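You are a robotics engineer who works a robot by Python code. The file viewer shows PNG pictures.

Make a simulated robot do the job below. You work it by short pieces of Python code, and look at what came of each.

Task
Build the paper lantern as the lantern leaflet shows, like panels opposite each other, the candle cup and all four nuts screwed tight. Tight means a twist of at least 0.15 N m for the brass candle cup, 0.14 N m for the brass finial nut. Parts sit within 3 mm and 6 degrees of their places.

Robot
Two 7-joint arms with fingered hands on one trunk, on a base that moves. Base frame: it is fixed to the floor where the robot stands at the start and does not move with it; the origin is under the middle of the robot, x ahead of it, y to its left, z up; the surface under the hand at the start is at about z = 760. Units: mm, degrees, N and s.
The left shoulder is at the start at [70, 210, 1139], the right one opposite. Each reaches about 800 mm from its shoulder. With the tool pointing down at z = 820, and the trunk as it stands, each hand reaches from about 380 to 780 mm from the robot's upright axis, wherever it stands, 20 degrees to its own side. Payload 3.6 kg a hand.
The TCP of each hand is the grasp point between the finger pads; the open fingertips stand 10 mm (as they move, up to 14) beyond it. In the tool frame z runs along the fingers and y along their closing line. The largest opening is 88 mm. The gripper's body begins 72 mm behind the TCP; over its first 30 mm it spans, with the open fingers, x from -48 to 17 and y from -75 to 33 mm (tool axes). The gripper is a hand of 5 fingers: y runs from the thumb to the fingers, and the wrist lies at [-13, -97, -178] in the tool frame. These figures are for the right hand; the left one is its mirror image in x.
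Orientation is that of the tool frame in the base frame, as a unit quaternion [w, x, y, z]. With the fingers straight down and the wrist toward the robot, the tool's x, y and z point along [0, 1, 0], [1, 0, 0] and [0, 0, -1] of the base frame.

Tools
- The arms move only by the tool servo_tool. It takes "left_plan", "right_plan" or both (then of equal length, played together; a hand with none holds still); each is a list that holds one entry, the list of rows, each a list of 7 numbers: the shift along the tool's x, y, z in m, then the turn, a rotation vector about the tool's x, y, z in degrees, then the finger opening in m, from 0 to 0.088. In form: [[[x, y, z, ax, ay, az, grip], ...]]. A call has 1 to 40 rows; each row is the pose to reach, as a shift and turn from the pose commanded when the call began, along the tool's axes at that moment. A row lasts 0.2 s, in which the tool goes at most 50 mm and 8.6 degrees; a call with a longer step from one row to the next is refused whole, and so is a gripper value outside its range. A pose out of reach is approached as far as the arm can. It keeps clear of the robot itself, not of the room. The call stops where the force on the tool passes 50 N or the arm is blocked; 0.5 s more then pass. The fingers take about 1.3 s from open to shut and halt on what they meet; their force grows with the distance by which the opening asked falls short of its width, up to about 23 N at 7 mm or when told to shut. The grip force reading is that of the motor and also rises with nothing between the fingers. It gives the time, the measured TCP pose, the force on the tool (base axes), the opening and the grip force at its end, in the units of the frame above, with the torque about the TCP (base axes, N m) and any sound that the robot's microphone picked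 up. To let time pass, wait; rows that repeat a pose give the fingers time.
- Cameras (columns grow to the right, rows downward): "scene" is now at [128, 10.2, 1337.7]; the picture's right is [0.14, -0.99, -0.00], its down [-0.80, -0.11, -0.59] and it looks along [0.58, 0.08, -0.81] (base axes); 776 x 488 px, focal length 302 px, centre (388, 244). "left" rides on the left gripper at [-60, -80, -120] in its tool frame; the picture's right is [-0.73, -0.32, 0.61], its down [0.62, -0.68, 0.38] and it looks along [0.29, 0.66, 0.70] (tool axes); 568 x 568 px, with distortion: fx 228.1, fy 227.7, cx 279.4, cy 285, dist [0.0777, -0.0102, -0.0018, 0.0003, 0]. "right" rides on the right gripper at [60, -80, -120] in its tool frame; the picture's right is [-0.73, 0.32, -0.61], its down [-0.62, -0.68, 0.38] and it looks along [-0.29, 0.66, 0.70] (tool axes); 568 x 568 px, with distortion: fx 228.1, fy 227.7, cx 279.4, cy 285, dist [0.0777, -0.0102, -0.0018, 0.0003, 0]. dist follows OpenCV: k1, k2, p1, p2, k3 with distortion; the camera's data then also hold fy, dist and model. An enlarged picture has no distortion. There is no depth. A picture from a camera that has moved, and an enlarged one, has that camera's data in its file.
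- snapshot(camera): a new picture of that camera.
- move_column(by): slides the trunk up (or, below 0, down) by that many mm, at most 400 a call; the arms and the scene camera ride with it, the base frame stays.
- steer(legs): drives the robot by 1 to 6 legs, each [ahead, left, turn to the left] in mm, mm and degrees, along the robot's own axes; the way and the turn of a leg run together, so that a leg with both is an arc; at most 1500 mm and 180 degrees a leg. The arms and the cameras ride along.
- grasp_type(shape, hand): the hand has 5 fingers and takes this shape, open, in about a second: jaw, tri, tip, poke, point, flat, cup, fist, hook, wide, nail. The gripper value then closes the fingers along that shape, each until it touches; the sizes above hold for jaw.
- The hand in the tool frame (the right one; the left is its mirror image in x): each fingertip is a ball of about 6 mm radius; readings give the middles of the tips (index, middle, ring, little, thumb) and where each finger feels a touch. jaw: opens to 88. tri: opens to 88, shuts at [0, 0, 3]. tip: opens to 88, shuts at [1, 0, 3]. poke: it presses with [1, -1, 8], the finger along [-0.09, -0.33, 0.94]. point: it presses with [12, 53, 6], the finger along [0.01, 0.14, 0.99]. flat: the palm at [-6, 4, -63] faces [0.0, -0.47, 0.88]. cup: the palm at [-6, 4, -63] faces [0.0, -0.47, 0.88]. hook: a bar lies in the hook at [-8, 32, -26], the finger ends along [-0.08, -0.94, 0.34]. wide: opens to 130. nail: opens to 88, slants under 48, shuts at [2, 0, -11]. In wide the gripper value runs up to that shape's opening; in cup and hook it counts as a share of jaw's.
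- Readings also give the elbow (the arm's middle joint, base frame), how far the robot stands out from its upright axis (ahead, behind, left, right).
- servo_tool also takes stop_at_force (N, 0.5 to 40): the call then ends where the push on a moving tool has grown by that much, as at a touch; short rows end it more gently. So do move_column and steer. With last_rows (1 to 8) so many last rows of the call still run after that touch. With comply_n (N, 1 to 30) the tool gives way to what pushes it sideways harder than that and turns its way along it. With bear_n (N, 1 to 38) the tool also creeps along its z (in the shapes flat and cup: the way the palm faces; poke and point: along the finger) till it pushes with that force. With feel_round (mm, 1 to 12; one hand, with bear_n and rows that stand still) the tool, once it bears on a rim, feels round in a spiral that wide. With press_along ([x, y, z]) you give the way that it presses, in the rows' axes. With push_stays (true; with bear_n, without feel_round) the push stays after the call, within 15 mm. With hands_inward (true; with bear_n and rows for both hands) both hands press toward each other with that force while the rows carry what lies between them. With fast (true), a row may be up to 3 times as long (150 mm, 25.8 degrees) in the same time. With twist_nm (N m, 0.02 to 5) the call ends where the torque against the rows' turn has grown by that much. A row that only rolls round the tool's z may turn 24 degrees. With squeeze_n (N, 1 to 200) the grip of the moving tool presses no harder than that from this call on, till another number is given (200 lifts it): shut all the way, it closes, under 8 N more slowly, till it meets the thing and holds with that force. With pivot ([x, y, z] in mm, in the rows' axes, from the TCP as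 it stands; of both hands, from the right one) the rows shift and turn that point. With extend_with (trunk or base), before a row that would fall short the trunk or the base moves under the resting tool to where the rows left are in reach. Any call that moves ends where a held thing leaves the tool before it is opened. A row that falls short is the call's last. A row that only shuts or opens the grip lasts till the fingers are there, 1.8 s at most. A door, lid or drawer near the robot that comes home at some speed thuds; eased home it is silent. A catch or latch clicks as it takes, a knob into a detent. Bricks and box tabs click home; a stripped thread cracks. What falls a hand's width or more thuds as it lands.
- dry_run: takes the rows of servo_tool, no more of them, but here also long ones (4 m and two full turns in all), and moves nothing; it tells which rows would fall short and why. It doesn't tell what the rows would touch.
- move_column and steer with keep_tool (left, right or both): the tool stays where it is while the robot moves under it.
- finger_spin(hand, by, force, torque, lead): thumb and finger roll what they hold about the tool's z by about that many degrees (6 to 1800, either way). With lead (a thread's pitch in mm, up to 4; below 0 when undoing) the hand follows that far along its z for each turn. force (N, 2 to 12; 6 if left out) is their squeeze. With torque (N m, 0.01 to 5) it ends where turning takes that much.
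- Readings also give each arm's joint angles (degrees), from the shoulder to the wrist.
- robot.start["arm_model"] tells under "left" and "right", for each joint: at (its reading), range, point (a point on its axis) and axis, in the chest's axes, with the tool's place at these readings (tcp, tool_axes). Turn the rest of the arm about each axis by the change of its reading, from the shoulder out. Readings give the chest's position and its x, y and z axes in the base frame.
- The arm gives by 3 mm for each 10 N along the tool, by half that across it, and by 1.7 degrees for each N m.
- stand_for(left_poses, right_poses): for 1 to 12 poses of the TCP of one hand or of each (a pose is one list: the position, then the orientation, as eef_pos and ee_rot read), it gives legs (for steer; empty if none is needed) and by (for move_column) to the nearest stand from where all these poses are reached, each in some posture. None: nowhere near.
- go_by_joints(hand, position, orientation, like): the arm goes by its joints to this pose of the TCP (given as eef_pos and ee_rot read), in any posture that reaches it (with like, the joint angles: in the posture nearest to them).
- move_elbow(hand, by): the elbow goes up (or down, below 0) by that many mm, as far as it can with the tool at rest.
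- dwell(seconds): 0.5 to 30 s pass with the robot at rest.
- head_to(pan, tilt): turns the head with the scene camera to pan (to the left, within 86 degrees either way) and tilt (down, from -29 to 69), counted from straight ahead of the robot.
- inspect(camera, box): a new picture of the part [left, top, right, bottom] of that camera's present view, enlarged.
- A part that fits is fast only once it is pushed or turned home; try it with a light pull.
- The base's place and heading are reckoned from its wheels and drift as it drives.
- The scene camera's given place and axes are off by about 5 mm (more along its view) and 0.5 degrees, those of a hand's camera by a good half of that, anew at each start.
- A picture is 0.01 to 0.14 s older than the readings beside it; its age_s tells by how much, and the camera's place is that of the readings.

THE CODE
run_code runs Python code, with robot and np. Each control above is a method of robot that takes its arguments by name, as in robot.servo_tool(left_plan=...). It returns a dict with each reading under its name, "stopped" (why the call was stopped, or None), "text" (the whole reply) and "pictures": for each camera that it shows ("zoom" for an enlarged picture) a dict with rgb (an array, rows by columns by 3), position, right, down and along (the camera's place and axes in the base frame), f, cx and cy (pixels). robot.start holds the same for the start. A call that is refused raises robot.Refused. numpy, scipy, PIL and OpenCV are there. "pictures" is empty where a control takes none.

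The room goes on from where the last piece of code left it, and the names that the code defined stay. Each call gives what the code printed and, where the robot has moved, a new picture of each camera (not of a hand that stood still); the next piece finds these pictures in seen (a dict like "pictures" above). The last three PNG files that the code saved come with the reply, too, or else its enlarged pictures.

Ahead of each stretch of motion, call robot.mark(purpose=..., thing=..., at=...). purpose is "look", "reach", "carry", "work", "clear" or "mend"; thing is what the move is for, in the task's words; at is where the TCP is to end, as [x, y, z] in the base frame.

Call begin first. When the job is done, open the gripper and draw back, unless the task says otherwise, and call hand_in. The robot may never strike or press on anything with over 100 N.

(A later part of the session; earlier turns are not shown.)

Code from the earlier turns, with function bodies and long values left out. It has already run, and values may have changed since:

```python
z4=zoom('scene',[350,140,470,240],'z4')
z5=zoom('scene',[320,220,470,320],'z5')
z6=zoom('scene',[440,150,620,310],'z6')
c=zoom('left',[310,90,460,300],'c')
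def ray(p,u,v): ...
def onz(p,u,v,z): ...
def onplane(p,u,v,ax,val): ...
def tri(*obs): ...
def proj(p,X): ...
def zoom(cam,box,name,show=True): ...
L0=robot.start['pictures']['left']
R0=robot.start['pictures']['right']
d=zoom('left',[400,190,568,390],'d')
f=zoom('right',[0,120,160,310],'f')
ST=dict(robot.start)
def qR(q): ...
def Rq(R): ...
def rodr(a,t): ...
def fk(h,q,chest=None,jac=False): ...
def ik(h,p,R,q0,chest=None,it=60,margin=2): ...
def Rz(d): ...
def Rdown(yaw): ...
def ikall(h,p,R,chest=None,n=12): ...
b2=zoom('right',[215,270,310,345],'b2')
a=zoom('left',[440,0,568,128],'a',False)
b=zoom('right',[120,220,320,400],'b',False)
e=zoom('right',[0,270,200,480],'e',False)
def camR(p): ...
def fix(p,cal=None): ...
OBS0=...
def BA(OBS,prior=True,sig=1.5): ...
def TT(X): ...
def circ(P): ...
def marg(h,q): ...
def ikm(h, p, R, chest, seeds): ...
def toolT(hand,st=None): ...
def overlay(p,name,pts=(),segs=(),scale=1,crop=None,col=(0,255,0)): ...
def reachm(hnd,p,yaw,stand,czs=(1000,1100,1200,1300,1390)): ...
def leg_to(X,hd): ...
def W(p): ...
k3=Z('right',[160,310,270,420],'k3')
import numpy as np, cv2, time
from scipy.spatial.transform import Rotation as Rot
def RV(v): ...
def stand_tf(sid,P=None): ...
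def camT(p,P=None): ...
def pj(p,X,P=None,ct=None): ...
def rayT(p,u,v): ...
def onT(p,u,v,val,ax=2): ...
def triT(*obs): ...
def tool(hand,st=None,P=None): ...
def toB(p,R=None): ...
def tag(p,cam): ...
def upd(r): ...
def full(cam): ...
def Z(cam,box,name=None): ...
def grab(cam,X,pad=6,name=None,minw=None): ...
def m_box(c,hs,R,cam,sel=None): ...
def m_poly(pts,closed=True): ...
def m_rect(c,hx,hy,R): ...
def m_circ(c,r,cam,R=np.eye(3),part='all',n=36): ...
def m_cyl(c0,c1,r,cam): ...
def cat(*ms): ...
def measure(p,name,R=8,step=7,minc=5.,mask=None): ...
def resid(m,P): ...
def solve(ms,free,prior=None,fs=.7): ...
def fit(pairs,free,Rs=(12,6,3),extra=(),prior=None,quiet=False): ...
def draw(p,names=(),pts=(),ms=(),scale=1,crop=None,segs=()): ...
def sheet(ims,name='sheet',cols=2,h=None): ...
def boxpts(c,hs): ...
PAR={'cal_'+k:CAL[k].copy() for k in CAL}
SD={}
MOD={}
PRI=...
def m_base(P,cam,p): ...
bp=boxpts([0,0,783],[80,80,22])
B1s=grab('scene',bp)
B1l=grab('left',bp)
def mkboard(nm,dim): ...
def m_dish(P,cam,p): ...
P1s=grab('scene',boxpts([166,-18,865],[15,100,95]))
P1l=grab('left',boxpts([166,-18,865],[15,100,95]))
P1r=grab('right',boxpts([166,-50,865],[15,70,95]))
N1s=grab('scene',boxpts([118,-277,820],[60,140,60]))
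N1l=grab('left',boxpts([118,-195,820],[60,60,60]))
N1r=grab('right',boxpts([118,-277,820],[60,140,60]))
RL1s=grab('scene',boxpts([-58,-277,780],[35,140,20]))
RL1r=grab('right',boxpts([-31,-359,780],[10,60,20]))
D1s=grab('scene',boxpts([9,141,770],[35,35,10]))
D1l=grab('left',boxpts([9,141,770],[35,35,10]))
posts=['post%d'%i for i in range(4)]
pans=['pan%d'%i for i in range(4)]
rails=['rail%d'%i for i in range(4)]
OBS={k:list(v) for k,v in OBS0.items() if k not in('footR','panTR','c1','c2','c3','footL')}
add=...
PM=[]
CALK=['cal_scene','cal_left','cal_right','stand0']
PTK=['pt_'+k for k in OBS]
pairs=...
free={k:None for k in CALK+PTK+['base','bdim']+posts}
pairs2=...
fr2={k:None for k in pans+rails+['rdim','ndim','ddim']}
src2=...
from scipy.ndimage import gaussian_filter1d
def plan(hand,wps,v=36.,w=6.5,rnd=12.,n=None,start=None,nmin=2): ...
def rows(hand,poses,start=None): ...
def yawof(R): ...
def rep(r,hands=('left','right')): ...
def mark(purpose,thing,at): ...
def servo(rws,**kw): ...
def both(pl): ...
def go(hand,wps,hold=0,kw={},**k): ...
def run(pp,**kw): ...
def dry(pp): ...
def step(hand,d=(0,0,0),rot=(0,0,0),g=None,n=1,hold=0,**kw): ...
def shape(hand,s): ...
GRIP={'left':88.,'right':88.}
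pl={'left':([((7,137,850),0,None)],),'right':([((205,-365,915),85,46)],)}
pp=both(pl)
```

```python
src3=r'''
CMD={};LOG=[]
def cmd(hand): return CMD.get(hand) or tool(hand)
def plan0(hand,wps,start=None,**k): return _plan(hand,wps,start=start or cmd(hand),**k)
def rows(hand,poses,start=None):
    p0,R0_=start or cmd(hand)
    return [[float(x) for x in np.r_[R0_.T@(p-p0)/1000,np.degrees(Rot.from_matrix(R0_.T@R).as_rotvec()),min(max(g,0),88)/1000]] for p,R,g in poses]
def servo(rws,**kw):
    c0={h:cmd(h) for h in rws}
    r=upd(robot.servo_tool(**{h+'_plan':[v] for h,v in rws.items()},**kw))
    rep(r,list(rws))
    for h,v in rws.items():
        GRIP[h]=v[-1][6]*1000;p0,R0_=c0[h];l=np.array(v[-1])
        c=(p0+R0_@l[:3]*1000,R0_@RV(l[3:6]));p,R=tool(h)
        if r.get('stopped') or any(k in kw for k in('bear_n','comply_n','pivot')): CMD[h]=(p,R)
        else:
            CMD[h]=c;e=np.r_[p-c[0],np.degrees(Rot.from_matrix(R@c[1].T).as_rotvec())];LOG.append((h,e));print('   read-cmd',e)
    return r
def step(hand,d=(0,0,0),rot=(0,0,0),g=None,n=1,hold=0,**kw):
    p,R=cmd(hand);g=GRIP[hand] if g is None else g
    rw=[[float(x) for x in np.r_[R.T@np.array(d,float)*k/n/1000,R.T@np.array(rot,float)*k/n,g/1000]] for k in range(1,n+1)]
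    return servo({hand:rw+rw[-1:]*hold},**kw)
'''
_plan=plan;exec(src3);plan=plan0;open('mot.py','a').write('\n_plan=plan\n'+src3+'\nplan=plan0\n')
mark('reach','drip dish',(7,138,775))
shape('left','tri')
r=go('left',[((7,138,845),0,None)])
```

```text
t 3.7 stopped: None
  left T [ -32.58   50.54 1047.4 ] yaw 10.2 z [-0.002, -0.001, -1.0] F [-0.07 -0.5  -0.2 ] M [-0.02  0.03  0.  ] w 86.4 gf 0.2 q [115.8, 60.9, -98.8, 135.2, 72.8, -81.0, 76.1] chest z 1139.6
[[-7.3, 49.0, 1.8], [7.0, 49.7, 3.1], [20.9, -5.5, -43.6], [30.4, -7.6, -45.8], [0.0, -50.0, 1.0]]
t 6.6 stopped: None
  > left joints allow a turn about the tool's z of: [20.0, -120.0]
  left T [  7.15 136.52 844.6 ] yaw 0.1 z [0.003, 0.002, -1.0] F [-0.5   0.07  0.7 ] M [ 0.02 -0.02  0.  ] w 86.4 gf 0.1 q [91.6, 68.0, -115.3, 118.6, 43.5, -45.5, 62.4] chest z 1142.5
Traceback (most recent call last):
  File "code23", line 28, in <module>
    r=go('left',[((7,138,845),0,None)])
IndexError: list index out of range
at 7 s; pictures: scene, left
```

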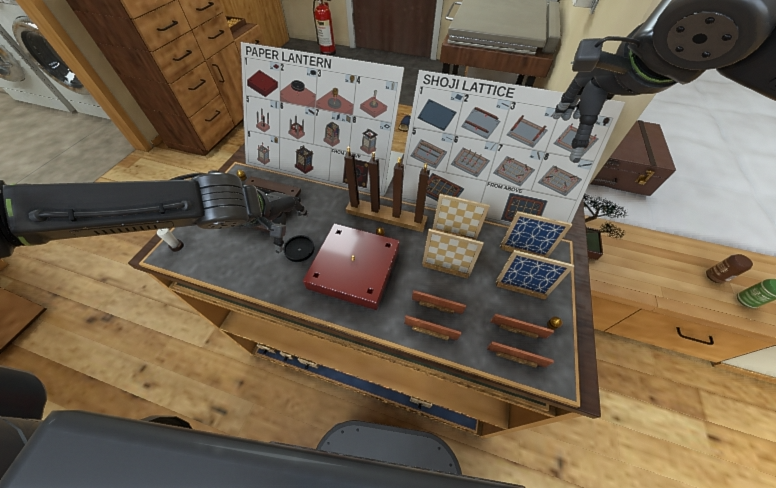

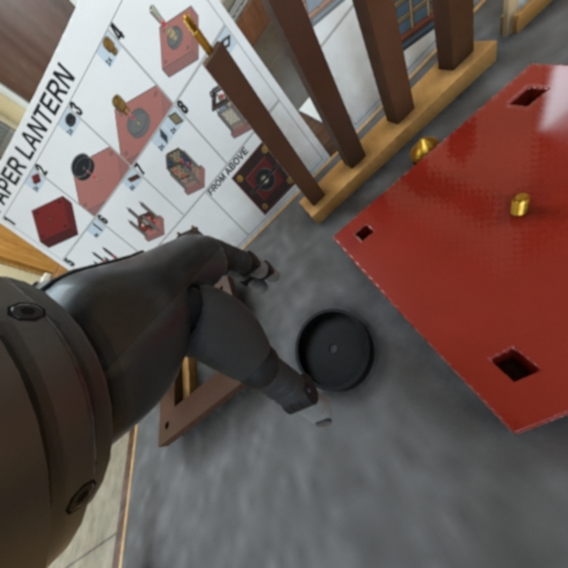

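```python
src2b=r'''
def rep(r,hands=('left','right')):
    print('t',r.get('time_s'),'stopped:',r.get('stopped'))
    std=('eef_pos','ee_rot','wrist_force','moment','width','gripper_force','shape','fingertips','joint angles','elbow')
    known=tuple(h+'_'+s+':' for h in('left','right') for s in std)+('time_s','trunk travel','robot x','stands out','chest','head pan')
    for l in r['text'].split('\n'):
        if l.strip() and not l.startswith(known):print('  >',l)
    for h in hands:
        p,R=tool(h);Rs,_=stand_tf(ST['sid'])
        print(' ',h,'T',p,'yaw %.1f'%yawof(R),'z',R[:,2].round(3).tolist(),'F',Rs@np.array(ST[h+'_wrist_force']),'M',Rs@np.array(ST[h+'_moment']),'w',ST[h+'_width'],'gf',ST[h+'_gripper_force'],'q',ST[h+'_joint angles'],'chest z',ST['chest position'][2])
'''
exec(src2b);open('mot.py','a').write(src2b)
CMD['left']=(np.array([7,138,845.]),Rdown(0))
k4=Z('scene',[240,100,340,180],'k4')
B2l=grab('left',boxpts([0,0,803],[80,80,2]));D2l=grab('left',boxpts([7,138,768],[35,35,7]));P2l=grab('left',boxpts([168,36,865],[12,40,95]))
B2s=grab('scene',bp);D2s=grab('scene',boxpts([7,138,768],[35,35,7]))
PAR['ddim']=np.array([33.5,30,12,3.7,3]);PAR['dish'][2]=762
sheet([draw(B2l,['base']),draw(D2l,['dish']),draw(P2l,posts),draw(D2s,['dish'])],'s1')
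R=qR(ST['left_ee_rot']);print(R.T@(B2l['position']-np.array(ST['left_eef_pos'])),(R.T@camR(B2l)).ravel().round(4).tolist())
```

```text
[ -59.27  -80.59 -119.8 ] [-0.7263, 0.6235, 0.2892, -0.3235, -0.6814, 0.6566, 0.6064, 0.3833, 0.6966]
at 7 s; pictures: k4.png, s1.png
```

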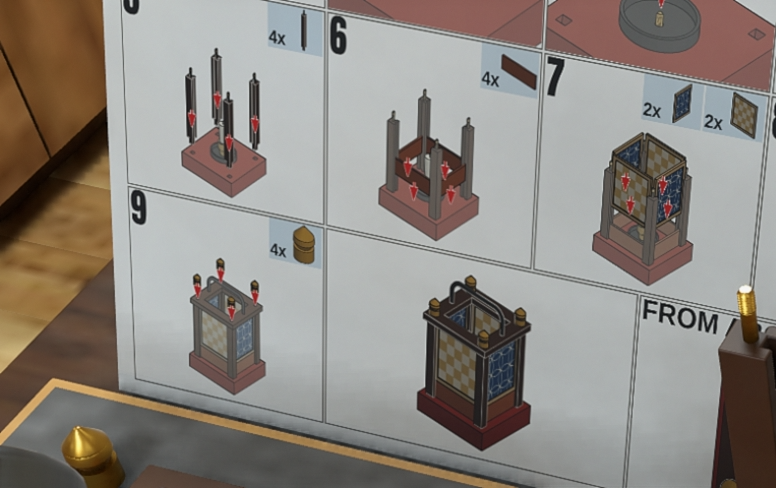

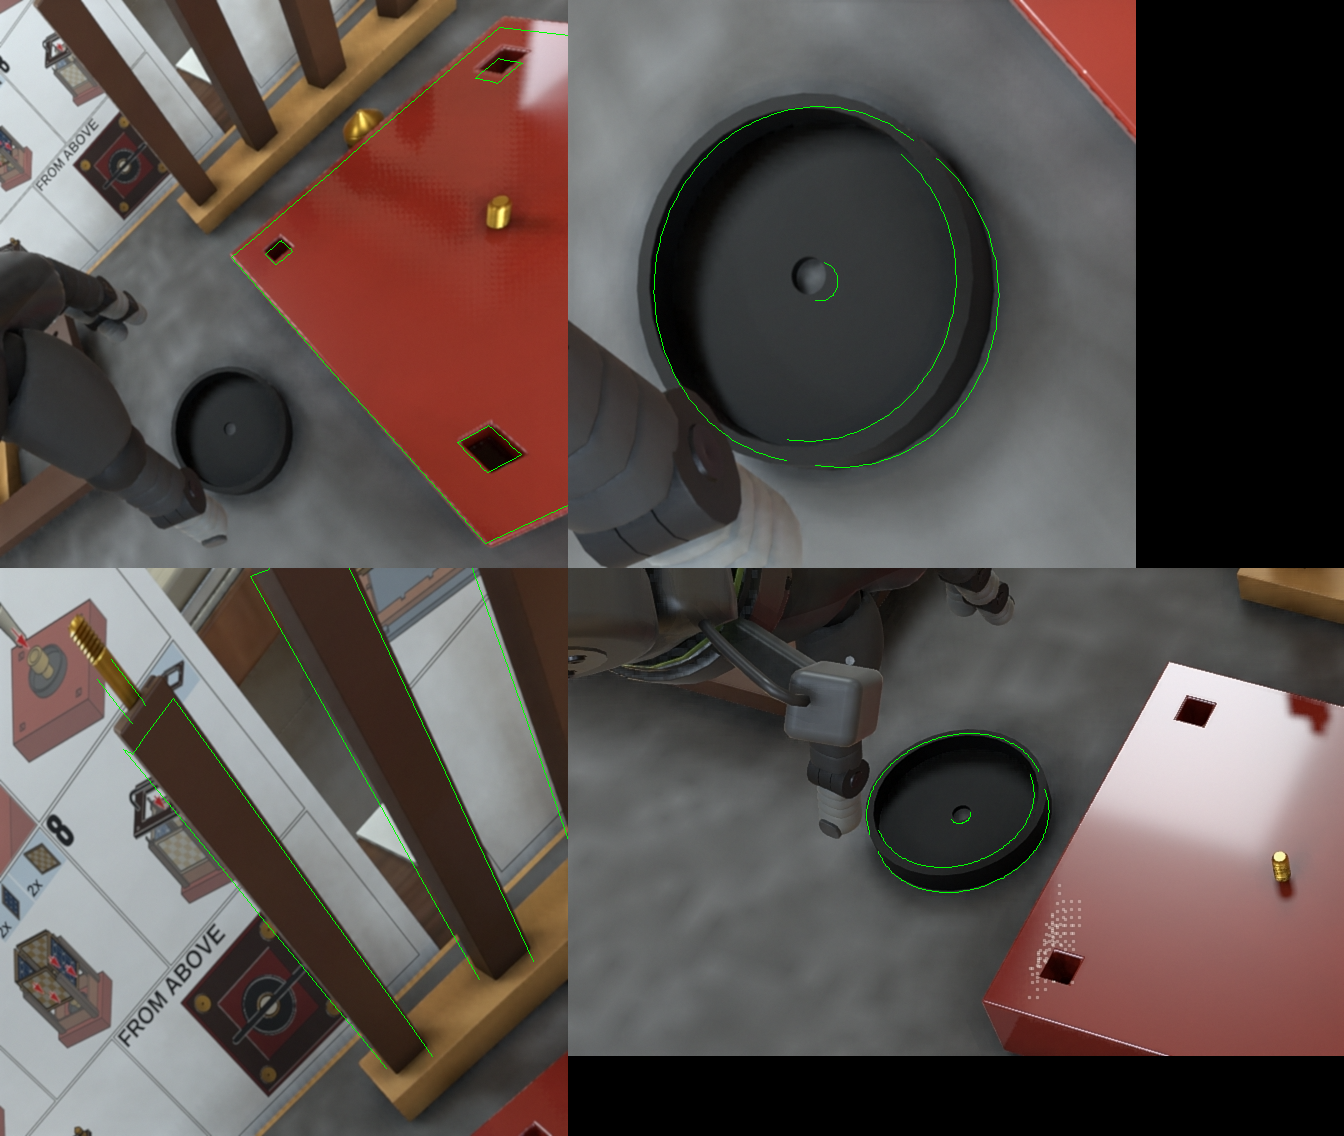

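```python
def addnoise(*ps):
    ks=[]
    for p in ps:
        k='n_%s_%s'%(p['cam'],p['pid'])
        if k not in PAR: PAR[k]=np.zeros(6);PRI[k]=(np.zeros(6),[.6,.6,.6,.08,.08,.08])
        if k not in ks:ks.append(k)
    return ks
def addpt(k,p,u,v,w=.5):
    if 'pt_'+k not in PAR: raise KeyError(k)
    PM.append(dict(p=p,pt=(lambda P,k=k:P['pt_'+k]),uv=np.array([u,v],float),w=w))
for p,u,v in [(D2l,240,276),(D1l,291,294),(D1s,399,251),(D2s,393,246)]:addpt('dish',p,u,v)
addpt('stud',B2l,499,201);addpt('p1',P2l,77,52);addpt('h1',B2l,279,249);addpt('h2',B2l,503,61);addpt('h4',B2l,492,447)
def m_base2(P,cam,p):
    u,v,yw,z=P['base'];hb=P['bdim'][0];H=z-P['zt'][0]
    return m_box([u,v,z-H/2],[hb,hb,H/2],Rz(yw),cam,lambda ax,s,sil:sil and s[2]<=0)
MOD['baselow']=m_base2
def m_dish(P,cam,p):
    c0=np.r_[P['dish'][:2],P['zt'][0]];ro,ri,H,rh,tf=P['ddim']
    return cat(m_circ(c0+[0,0,H],ro,cam),m_circ(c0,ro,cam,part='near'),m_circ(c0+[0,0,H],ri,cam),m_circ(c0+[0,0,tf],rh,cam,n=12))
MOD['dish']=m_dish;PAR['zt'][0]=762
pairs=[(p,'base') for p in [z5,d,e,B1s,B1l,B2l,B2s]]+[(p,'baselow') for p in [z5,B1s,e]]+[(p,n) for p in [z4,c,P1s,P1l] for n in posts]+[(f,n) for n in posts[1:]]+[(P1r,n) for n in posts[2:]]+[(P2l,n) for n in posts[:2]]
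NK=addnoise(*[p for p,n in pairs])
print(solve(PM,CALK+PTK+NK,fs=2))
PAR['base'][:2]=np.mean([PAR['pt_h%d'%i][:2] for i in(1,2,3,4)],0);PAR['base'][3]=np.mean([PAR['pt_h%d'%i][2] for i in(1,2,3,4)],0)
for i in range(4):PAR['post%d'%i][:2]=PAR['pt_p%d'%(i+1)][:2];PAR['post%d'%i][2:]=0
free={k:None for k in CALK+PTK+NK+['base','bdim','zt']+posts};free['pdim']=[0,1]
ms=fit(pairs,free,Rs=(8,4,3),extra=PM,quiet=True)
for k in CALK+NK+['base','bdim','pdim','zt','pt_dish','pt_stud','pt_p1']+posts:print(k,PAR[k],SD[k])
PAR['dish'][:2]=PAR['pt_dish'][:2];PAR['ddim']=np.array([33.5,30.5,12,3.6,PAR['pt_dish'][2]-PAR['zt'][0]])
sheet([draw(B2l,['base']),draw(D2l,['dish']),draw(B1s,['base','baselow']),draw(D2s,['dish'])],'s1')
```

```text
0.25471038566126936
cal_scene [ 3.76 -2.96 -3.25 -0.24  0.17 -0.33] [1.38 1.4  1.92 0.09 0.1  0.13]
cal_left [ 0.02  0.97  0.64  0.26 -0.08 -0.05] [1.16 1.17 1.56 0.11 0.1  0.12]
cal_right [-1.39 -1.03 -0.6  -0.18 -0.15  0.12] [1.22 1.18 1.57 0.14 0.1  0.12]
stand0 [-0.05 -3.78  0.4 ] [0.78 0.86 0.06]
n_scene_0 [-0.35 -0.09  0.2  -0.01 -0.    0.01] [0.52 0.53 0.46 0.06 0.06 0.06]
n_left_0 [ 0.32  0.25 -0.98 -0.01  0.08 -0.05] [0.48 0.5  0.47 0.07 0.06 0.06]
n_right_0 [ 0.21 -0.48  0.58  0.01  0.01  0.06] [0.51 0.52 0.5  0.07 0.06 0.07]
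n_scene_1 [ 0.19 -0.02 -0.01 -0.01 -0.   -0.01] [0.5  0.52 0.44 0.06 0.06 0.06]
n_left_1 [-0.55 -0.14  0.4   0.06 -0.06  0.08] [0.44 0.47 0.44 0.06 0.06 0.06]
n_left_3 [ 0.23  0.01  0.61 -0.02 -0.03 -0.04] [0.44 0.49 0.51 0.07 0.06 0.06]
n_scene_3 [ 0.3  -0.01 -0.24  0.01  0.01 -0.01] [0.53 0.53 0.5  0.06 0.06 0.07]
n_right_1 [-0.38  0.35 -0.61 -0.03 -0.03 -0.04] [0.51 0.52 0.5  0.07 0.07 0.07]
base [ -0.39  -2.54   0.33 807.26] [1.27 1.12 0.14 1.8 ]
bdim [78.26 58.32  5.25] [0.24 0.19 0.06]
pdim [  8.71 935.85 777.  ] [0.03 1.63 0.  ]
zt [772.1] [1.89]
pt_dish [  7.43 137.6  771.81] [1.52 1.42 2.43]
pt_stud [ -0.3   -2.6  819.22] [1.36 1.21 2.05]
pt_p1 [163.63  60.39 956.43] [1.62 1.29 1.66]
post0 [165.18  61.01   0.92   0.03   0.08] [1.41 1.24 0.36 0.07 0.15]
post1 [165.75   6.64   0.69   0.02  -0.01] [1.36 1.19 0.32 0.07 0.12]
post2 [165.91 -47.8    0.12  -0.01   0.01] [1.35 1.16 0.34 0.07 0.11]
post3 [ 166.25 -102.05    0.37   -0.     -0.02] [1.34 1.16 0.35 0.07 0.11]
at 7 s; pictures: s1.png
```

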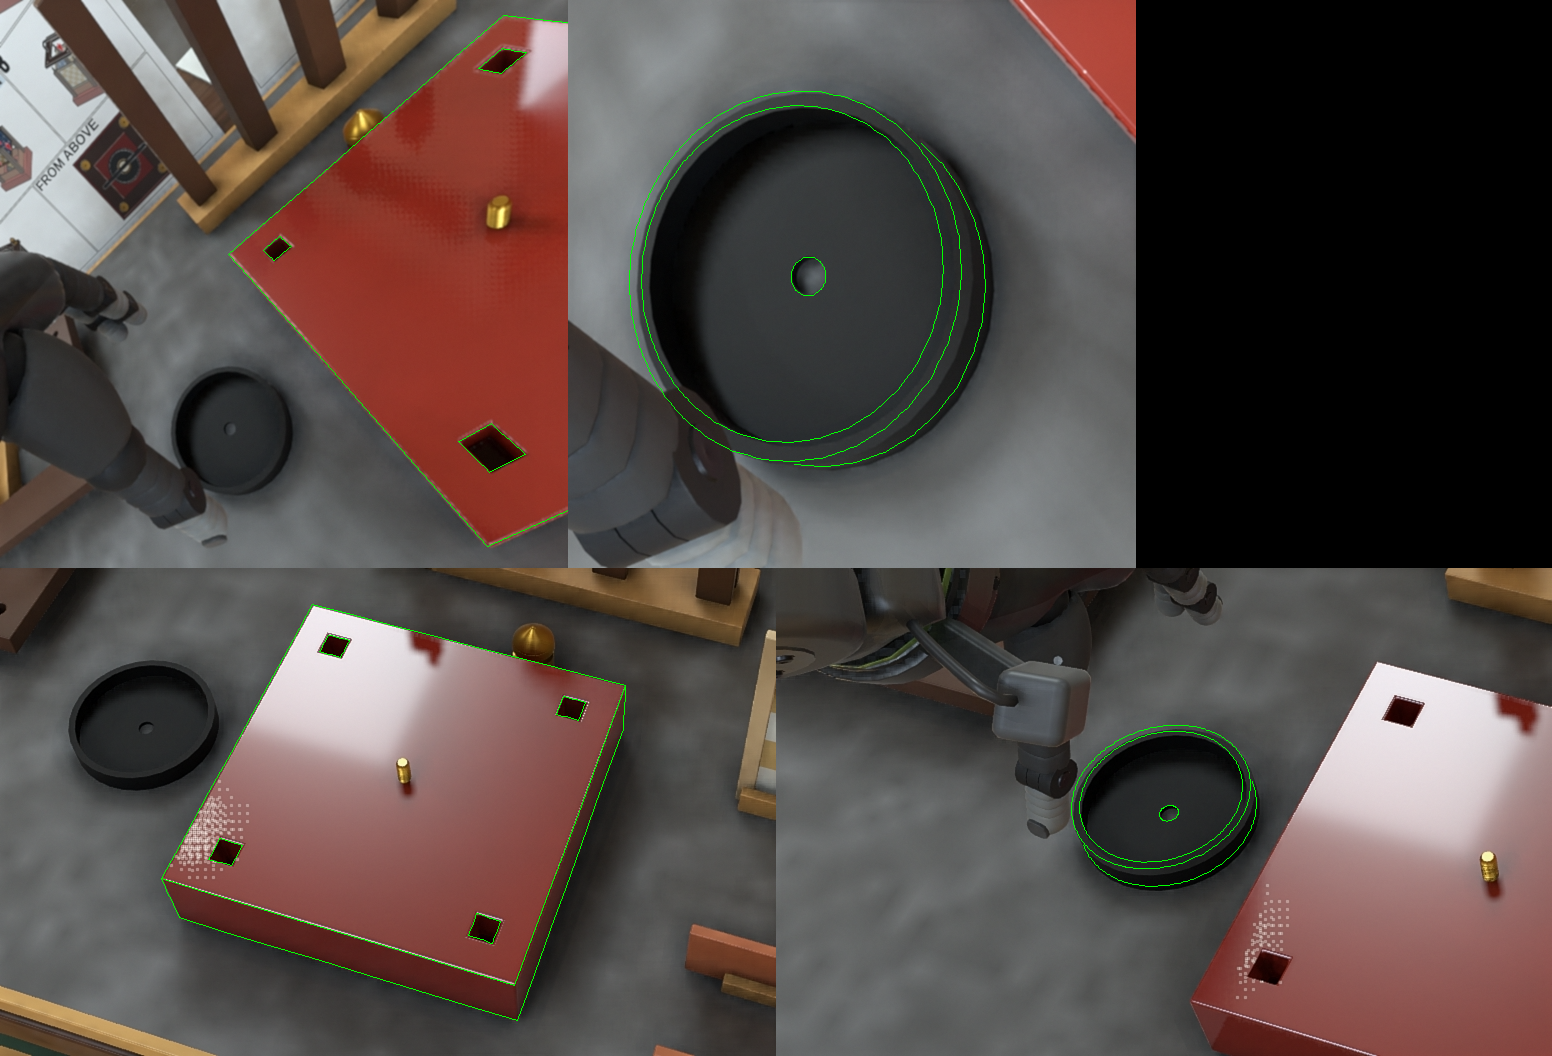

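```python
def m_dish(P,cam,p):
    c0=P['dish'];ro,ri,H,rh,tf=P['ddim']
    return cat(m_circ(c0+[0,0,H],ro,cam),m_circ(c0,ro,cam,part='near'),m_circ(c0+[0,0,H],ri,cam),m_circ(c0+[0,0,tf],rh,cam,n=12))
MOD['dish']=m_dish;PAR['dish']=np.array([7.43,137.6,769]);PAR['ddim']=np.array([33.7,30.5,11,3.6,3])
msd=fit([(p,'dish') for p in [z5,d,D1s,D1l,D2s,D2l]],['dish','ddim'],Rs=(4,3,2))
D2l['gamma']=.6
sheet([draw(D2l,['dish']),draw(D2s,['dish'])],'s1')
```

```text
fit med 0.12 px
  dish [  7.54 137.5  770.15] +- [0.06 0.05 0.19]
  ddim [34.1  31.   10.64  3.54  2.15] +- [0.04 0.04 0.17 0.09 0.27]
at 7 s; pictures: s1.png
```

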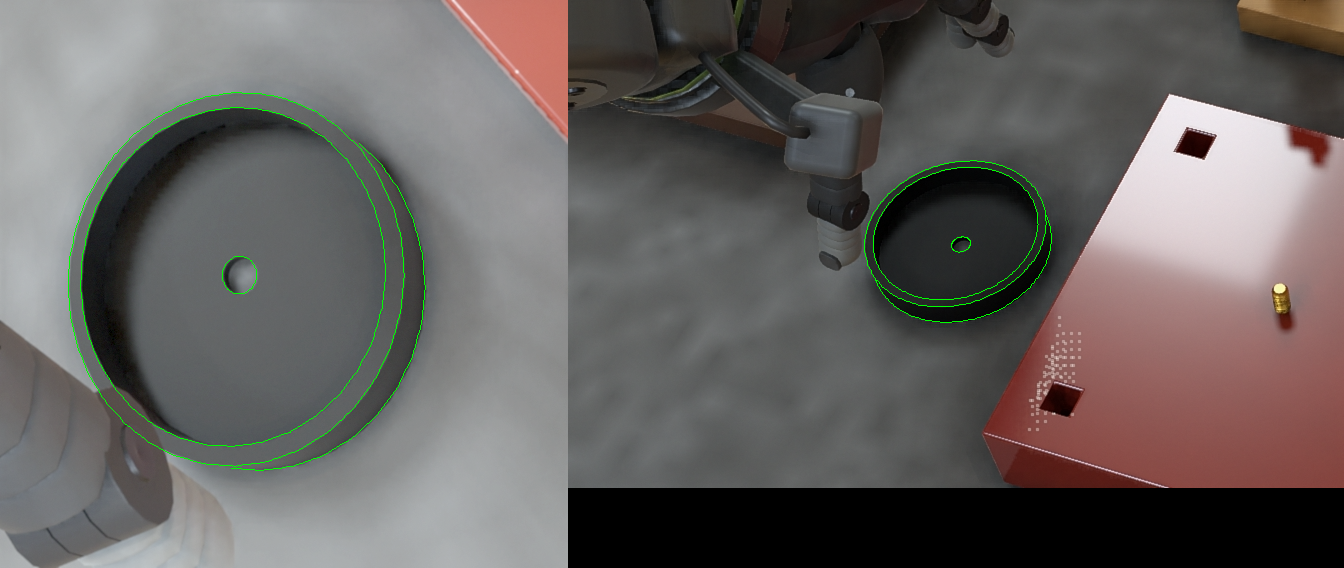

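```python
def orth(M):
    U,_,Vt=np.linalg.svd(np.array(M));return U@Vt
ML=orth([[-0.7263,0.6236,0.2893],[-0.3235,-0.6814,0.6566],[0.6065,0.3832,0.6966]])
MR=orth([[-0.7263,-0.6236,-0.2893],[0.3235,-0.6814,0.6566],[-0.6065,0.3832,0.6966]])
MOUNT={'left':(np.array([-60,-80,-120.]),ML),'right':(np.array([60,-80,-120.]),MR)}
def toolV(p,P=None):
    P=P or PAR;pos,R=camT(p,P);x=P['cal_'+p['cam']];t,M=MOUNT[p['cam']]
    Rt=R@(M@RV(x[3:])).T;return pos-Rt@(t+M@x[:3]),Rt
def sync(p):
    h=p['cam'];v=toolV(p);c_=cmd(h);print('visual-cmd',v[0]-c_[0],np.degrees(Rot.from_matrix(v[1]@c_[1].T).as_rotvec()));CMD[h]=v
sync(D2l)
r=go('left',[((7.5,137.5,781.5),0,None)],v=22)
```

```text
visual-cmd [-0.14 -0.67 -1.15] [ 0.13 -0.2   0.18]
t 7.9 stopped: None
  > left_touch: [-, [6.4, 52.9, 9.4], -, -, -]
  > left joints allow a turn about the tool's z of: [20.0, -140.0]
  left T [  6.12 135.72 784.5 ] yaw -0.2 z [0.0, 0.0, -1.0] F [-0.69  0.14  2.9 ] M [ 0.03 -0.14  0.  ] w 86.4 gf 0.1 q [81.6, 64.3, -114.8, 112.6, 32.9, -40.3, 69.1] chest z 1142.5
   read-cmd [-1.38 -1.78  3.    0.    0.   -0.19]
at 8 s; pictures: scene, left
```

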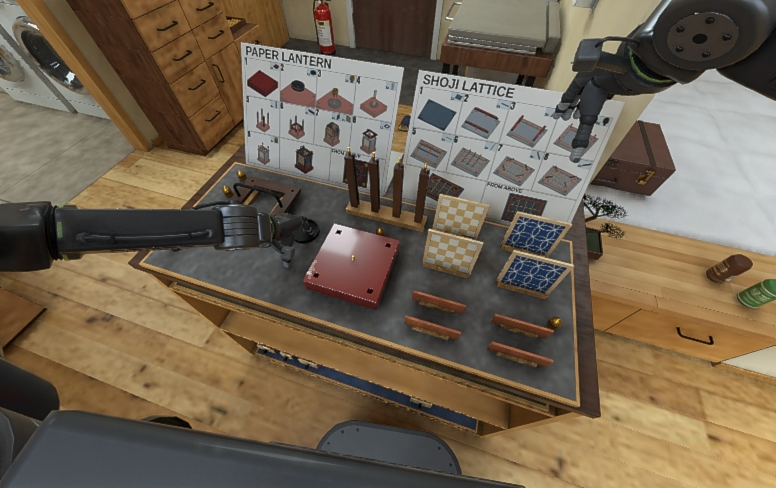

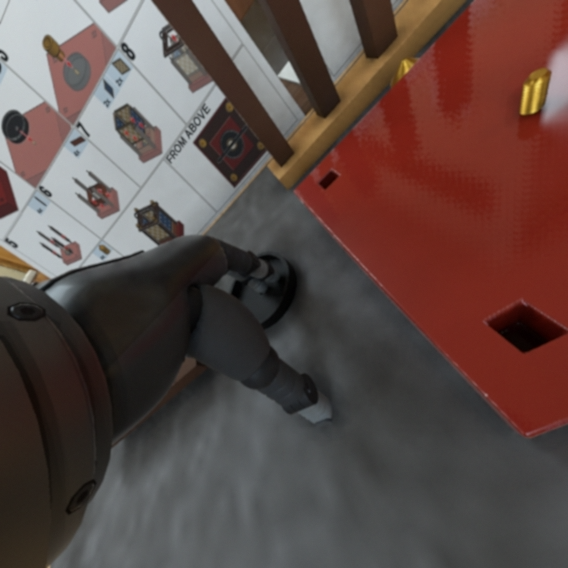

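```python
D3l=grab('left',boxpts([55,137,775],[50,45,7]));D3s=grab('scene',boxpts([55,137,775],[50,45,7]));D3l['gamma']=.6;D3s['gamma']=.6
B3l=grab('left',boxpts([0,30,807],[80,50,2]));B3s=grab('scene',bp)
sheet([draw(D3l,[]),draw(D3s,[]),draw(B3l,['base']),draw(B3s,['base'])],'s1')
print(r['text'])
```

```text
time_s: 7.9
left_eef_pos: [415.9, 124.1, 784.5]
left_ee_rot: [0.0, 0.579, 0.815, 0.0]
left_wrist_force: [-0.7, -0.1, 2.9]
left_moment: [0.07, -0.12, 0.0]
left_width: 86.4
left_gripper_force: 0.1
left_shape: tri
left_fingertips: [[-7.3, 49.0, 1.8], [7.0, 49.7, 3.1], [20.6, -6.4, -46.5], [29.5, -7.7, -52.6], [0.0, -50.0, 1.0]]
left_touch: [-, [6.4, 52.9, 9.4], -, -, -]
left_joint angles: [81.6, 64.3, -114.8, 112.6, 32.9, -40.3, 69.1]
left_elbow: [74.7, 180.0, 1106.9]
right_eef_pos: [675.1, -246.6, 1091.1]
right_ee_rot: [0.0, 0.503, 0.864, 0.0]
right_wrist_force: [0.1, -1.4, -0.1]
right_moment: [-0.01, 0.0, 0.0]
right_width: 87.6
right_gripper_force: 0.0
right_shape: jaw
right_fingertips: [[4.7, 49.8, 1.3], [-8.7, 50.3, 3.2], [-23.4, 49.9, -0.5], [-35.6, 47.7, -16.7], [1.2, -49.6, 0.6]]
right_joint angles: [109.7, 52.7, -90.3, 110.9, 75.0, -80.7, 59.5]
right_elbow: [564.0, -590.9, 1212.8]
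left joints allow a turn about the tool's z of: [20.0, -140.0]
trunk travel left (down, up): [-675.0, 265.0]
robot x, y, heading: [114.1, -343.0, 29.6]
stands out: [599.0, 267.0, 548.0, 501.0]
chest position: [117.9, -341.4, 1142.5]
chest axes: [[0.8699, 0.4932, -0.0024], [-0.4932, 0.8699, -0.0002], [0.002, 0.0014, 1.0]]
head pan, tilt: [7.8, 53.9]
at 8 s; pictures: s1.png
```

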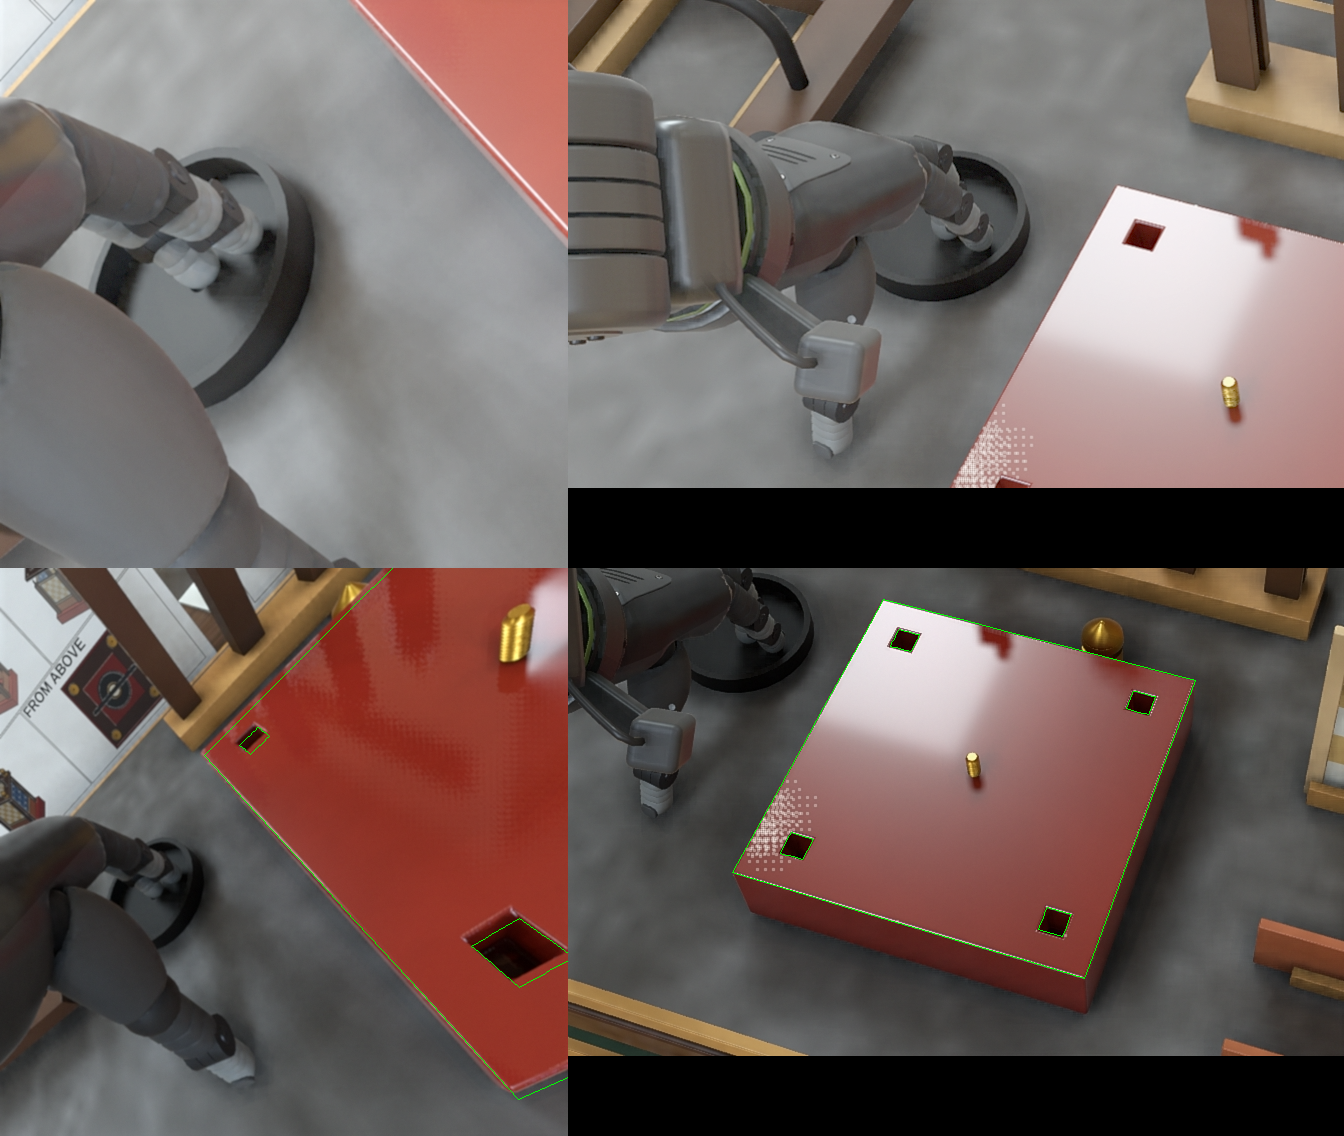

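```python
def circ(P):
    P=np.array(P)[:,:2];A=np.c_[2*P,np.ones(len(P))];s=np.linalg.lstsq(A,(P**2).sum(1),rcond=None)[0];return s[:2],np.sqrt(s[2]+s[0]**2+s[1]**2)
# freeze what is known so far
KEEP=list(ms)+list(msd[:0])
nk=addnoise(B3l,B3s)
ms3=fit([(B3l,'base'),(B3s,'base')],nk,Rs=(12,6,3))
cc=circ([onT(D3s,u-568,v,780.8) for u,v in [(965,151),(1000,163),(1022,190),(1024,220),(1005,255),(965,280),(915,286),(880,274)]]);print(cc)
PAR['dish'][:2]=cc[0]
m_=fit([(D3s,'dish'),(D3l,'dish')],{'dish':[0,1]},Rs=(6,3,2))
sheet([draw(D3l,['dish']),draw(D3s,['dish'])],'s1')
print(toolV(B3l)[0],tool('left')[0],CMD['left'][0])
```

```text
fit med 0.16 px
  n_left_4 [ 1.82  1.41  0.39 -0.05  0.07  0.06] +- [0.2  0.16 0.17 0.06 0.07 0.07]
  n_scene_4 [ 0.31 -0.04 -0.39  0.    0.01  0.  ] +- [0.49 0.49 0.45 0.04 0.04 0.06]
(array([ 59.2 , 148.37]), np.float64(34.213877210057404))
fit med 0.32 px
  dish [ 59.25 148.89 770.15] +- [0.06 0.06 0.  ]
[  6.56 137.39 782.43] [  6.12 135.72 784.5 ] [  7.5 137.5 781.5]
at 8 s; pictures: s1.png
```

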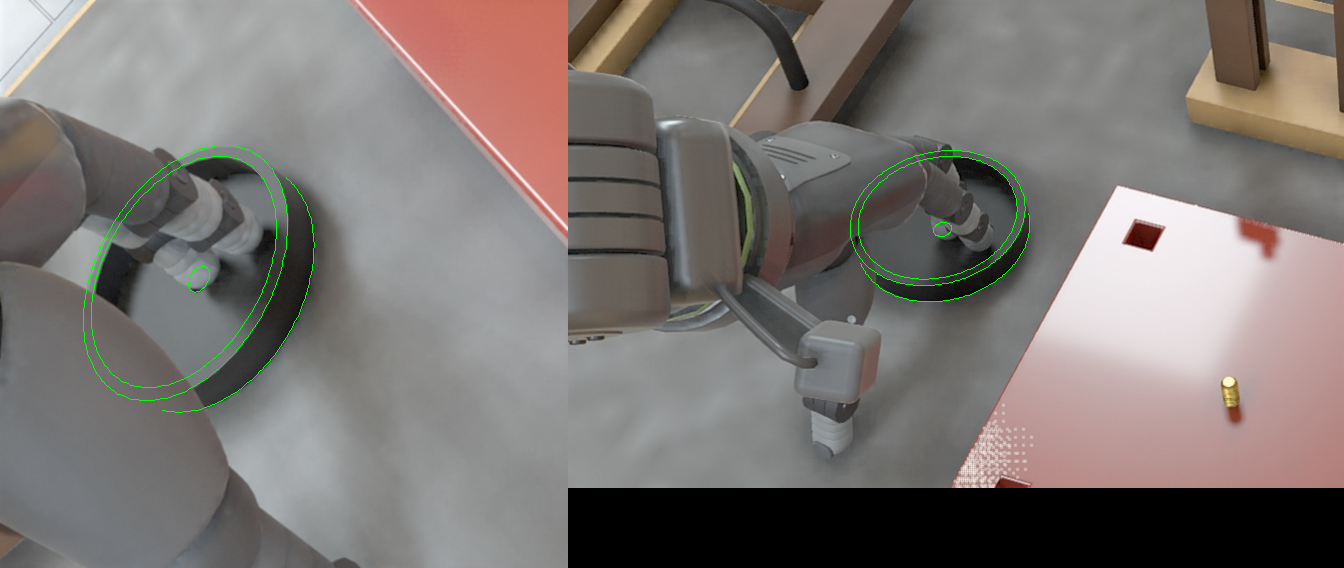

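```python
mark('mend','drip dish',(59.2,148.9,781.5))
r=go('left',[((7.5,137.5,806),0,None),((59.2,148.9,806),0,None),((59.2,148.9,797),0,None)],v=22,rnd=5)
D4l=grab('left',boxpts([59,149,775],[38,38,7]));D4l['gamma']=.6;B4l=grab('left',boxpts([30,30,807],[50,50,2]))
nk=addnoise(B4l);fit([(B4l,'base')],nk,Rs=(12,6,3))
fit([(D4l,'dish')],{'dish':[0,1]},Rs=(8,4,2))
sheet([draw(D4l,['dish']),draw(B4l,['base'])],'s1');print(toolV(D4l)[0])
```

```text
t 9.9 stopped: None
  > left joints allow a turn about the tool's z of: [20.0, -120.0]
  left T [ 57.57 148.44 800.  ] yaw -0.2 z [-0.002, -0.001, -1.0] F [-0.27  1.05 -0.5 ] M [ 0.   -0.02  0.02] w 86.5 gf 0.2 q [87.0, 58.2, -116.3, 102.5, 44.8, -36.9, 61.3] chest z 1140.7
   read-cmd [-1.63 -0.46  3.   -0.07  0.09 -0.19]
fit med 0.23 px
  n_left_5 [-0.48  1.07  0.17 -0.03 -0.02  0.04] +- [0.24 0.21 0.47 0.07 0.08 0.06]
fit med 0.15 px
  dish [ 59.54 149.1  770.15] +- [0.05 0.05 0.  ]
[ 58.04 148.14 798.92]
at 10 s; pictures: scene, left, s1.png
```

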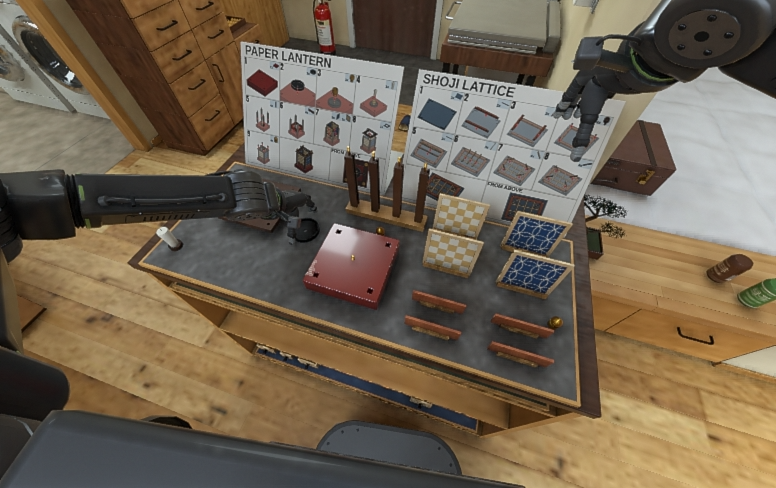

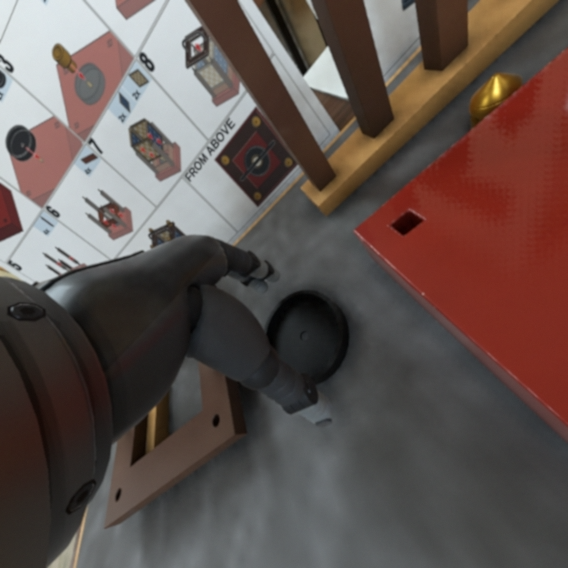

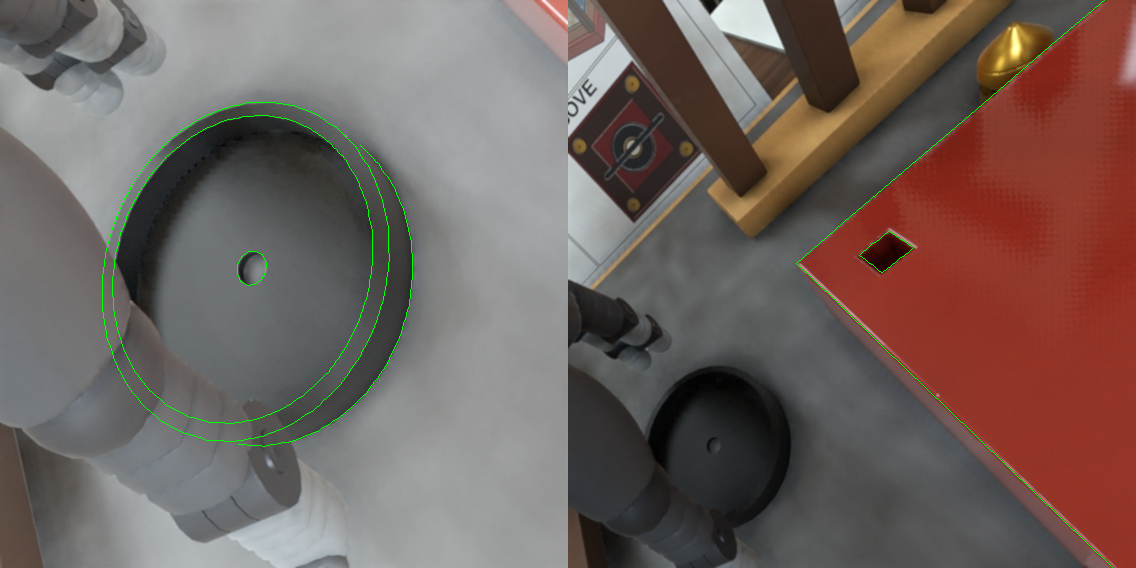

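```python
sync(D4l)
mark('reach','drip dish',(59.5,149.1,782))
ps=plan('left',[((59.5,149.1,782),0,80)],v=10)
r=run({'left':ps+[(ps[-1][0],ps[-1][1],55)]},squeeze_n=8)
print(ST['left_fingertips'])
```

```text
visual-cmd [-1.16 -0.76  1.92] [ 0.05  0.21 -0.12]
t 13.2 stopped: None
  > left_touch: [[-7.0, 33.9, 2.4], [6.6, 36.5, 6.3], -, -, [-0.7, -31.8, 2.0]]
  > left joints allow a turn about the tool's z of: [20.0, -130.0]
  left T [ 60.19 149.85 783.  ] yaw -0.1 z [0.0, 0.003, -1.0] F [-0.54  1.78  2.7 ] M [ 0.06 -0.08 -0.01] w 60.6 gf 7.3 q [83.9, 57.0, -115.7, 99.9, 42.2, -35.1, 62.8] chest z 1140.8
   read-cmd [ 0.69  0.75  1.    0.16 -0.03 -0.12]
[[-6.7, 38.3, 3.5], [7.6, 38.6, 3.3], [21.1, -5.9, -54.8], [30.3, -5.0, -57.4], [0.3, -35.7, 1.8]]
at 13 s; pictures: scene, left
```

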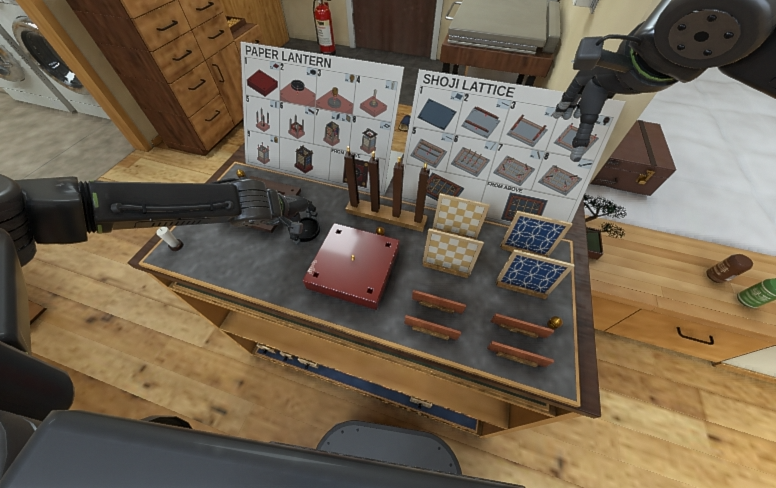

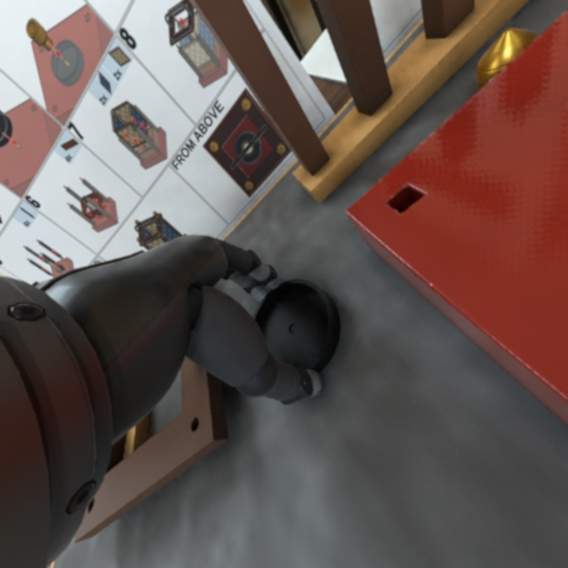

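```python
D5l=grab('left',boxpts([59,149,778],[45,38,10]));D5l['gamma']=.6;D5s=grab('scene',boxpts([59,149,778],[45,38,10]));D5s['gamma']=.6
B5l=grab('left',boxpts([30,30,807],[50,50,2]));nk=addnoise(B5l);fit([(B5l,'base')],nk,Rs=(12,6,3))
fit([(D5l,'dish')],{'dish':[0,1]},Rs=(8,4,2))
P,R=toolV(D5l);print(P)
tp=[P+R@np.array(t) for t in ST['left_fingertips']]
sheet([draw(D5l,['dish'],pts=tp),draw(D5s,['dish'],pts=tp)],'s1')
```

```text
fit med 0.30 px
  n_left_6 [-0.58  0.62  0.41 -0.04 -0.04  0.02] +- [0.22 0.21 0.47 0.07 0.08 0.06]
fit med 0.12 px
  dish [ 61.32 148.93 770.15] +- [0.06 0.06 0.  ]
[ 60.11 150.07 780.99]
at 13 s; pictures: s1.png
```

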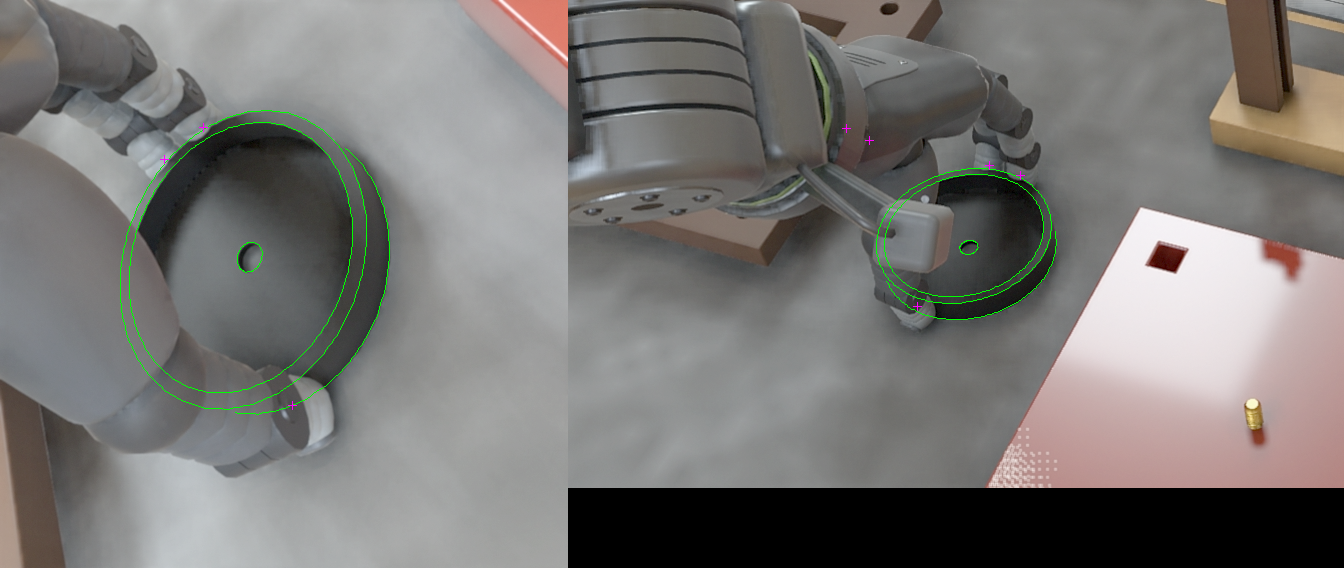

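```python
CMD['left']=(np.array([60,149.6,781.]),CMD['left'][1])
mark('carry','drip dish',(-1.6,-1.4,818))
r=go('left',[((60,149.6,800),0,None),((58,145,840),0,None),((-1.6,-1.4,842),0,None),((-1.6,-1.4,835),0,None)],v=26,rnd=8)
D6l=grab('left',boxpts([0,-2,826],[38,38,10]));D6l['gamma']=.6;D6s=grab('scene',boxpts([0,-2,826],[38,38,10]));D6s['gamma']=.6
B6l=grab('left',boxpts([0,-2,807],[80,80,2]));B6s=grab('scene',bp)
nk=addnoise(B6l,B6s);fit([(B6l,'base'),(B6s,'base')],nk,Rs=(12,6,3))
P,R=toolV(D6l);print(P,ST['left_fingertips'])
PAR['dish6']=np.r_[P+[1.2,-1.1,-10.8],0,0]
def m_dishx(key):
    def f_(P,cam,p):
        c0=P[key][:3];R=RV([P[key][3],P[key][4],0]);ro,ri,H,rh,tf=P['ddim'];n=R[:,2]
        return cat(m_circ(c0+n*H,ro,cam,R),m_circ(c0,ro,cam,R,part='near'),m_circ(c0+n*H,ri,cam,R),m_circ(c0+n*tf,rh,cam,R,n=12))
    return f_
MOD['dish6']=m_dishx('dish6')
fit([(D6l,'dish6'),(D6s,'dish6')],['dish6'],Rs=(10,5,3,2))
sheet([draw(D6l,['dish6'],pts=[PAR['pt_stud']]),draw(D6s,['dish6']),draw(B6l,['base'])],'s1')
```

```text
t 15.9 stopped: None
  > left_touch: [[-6.4, 34.1, 2.7], [6.6, 34.0, 2.8], -, -, [-0.3, -32.0, 2.3]]
  > left joints allow a turn about the tool's z of: [50.0, -110.0]
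  left T [ -2.11  -2.61 833.8 ] yaw -0.0 z [-0.003, 0.0, -1.0] F [ 0.44 -0.26 -1.3 ] M [0.03 0.02 0.  ] w 60.7 gf 7.7 q [87.3, 47.7, -112.8, 126.0, 33.8, -63.9, 86.8] chest z 1136.3
   read-cmd [-0.51 -1.21 -1.2   0.03  0.16 -0.03]
fit med 0.18 px
  n_left_7 [ 0.56  0.15  0.21 -0.04  0.03  0.02] +- [0.26 0.21 0.15 0.06 0.07 0.06]
  n_scene_7 [ 0.27 -0.03 -0.13 -0.    0.02 -0.01] +- [0.49 0.49 0.46 0.04 0.04 0.06]
[ -1.18  -2.42 833.68] [[-6.7, 38.3, 3.5], [8.4, 37.6, 2.4], [20.9, -3.7, -54.8], [30.9, -5.1, -59.1], [0.3, -35.7, 1.8]]
fit med 0.20 px
  dish6 [ -0.75  -3.86 823.35   0.22   1.05] +- [0.27 0.12 0.38 0.26 0.28]
at 16 s; pictures: scene, left, s1.png
```

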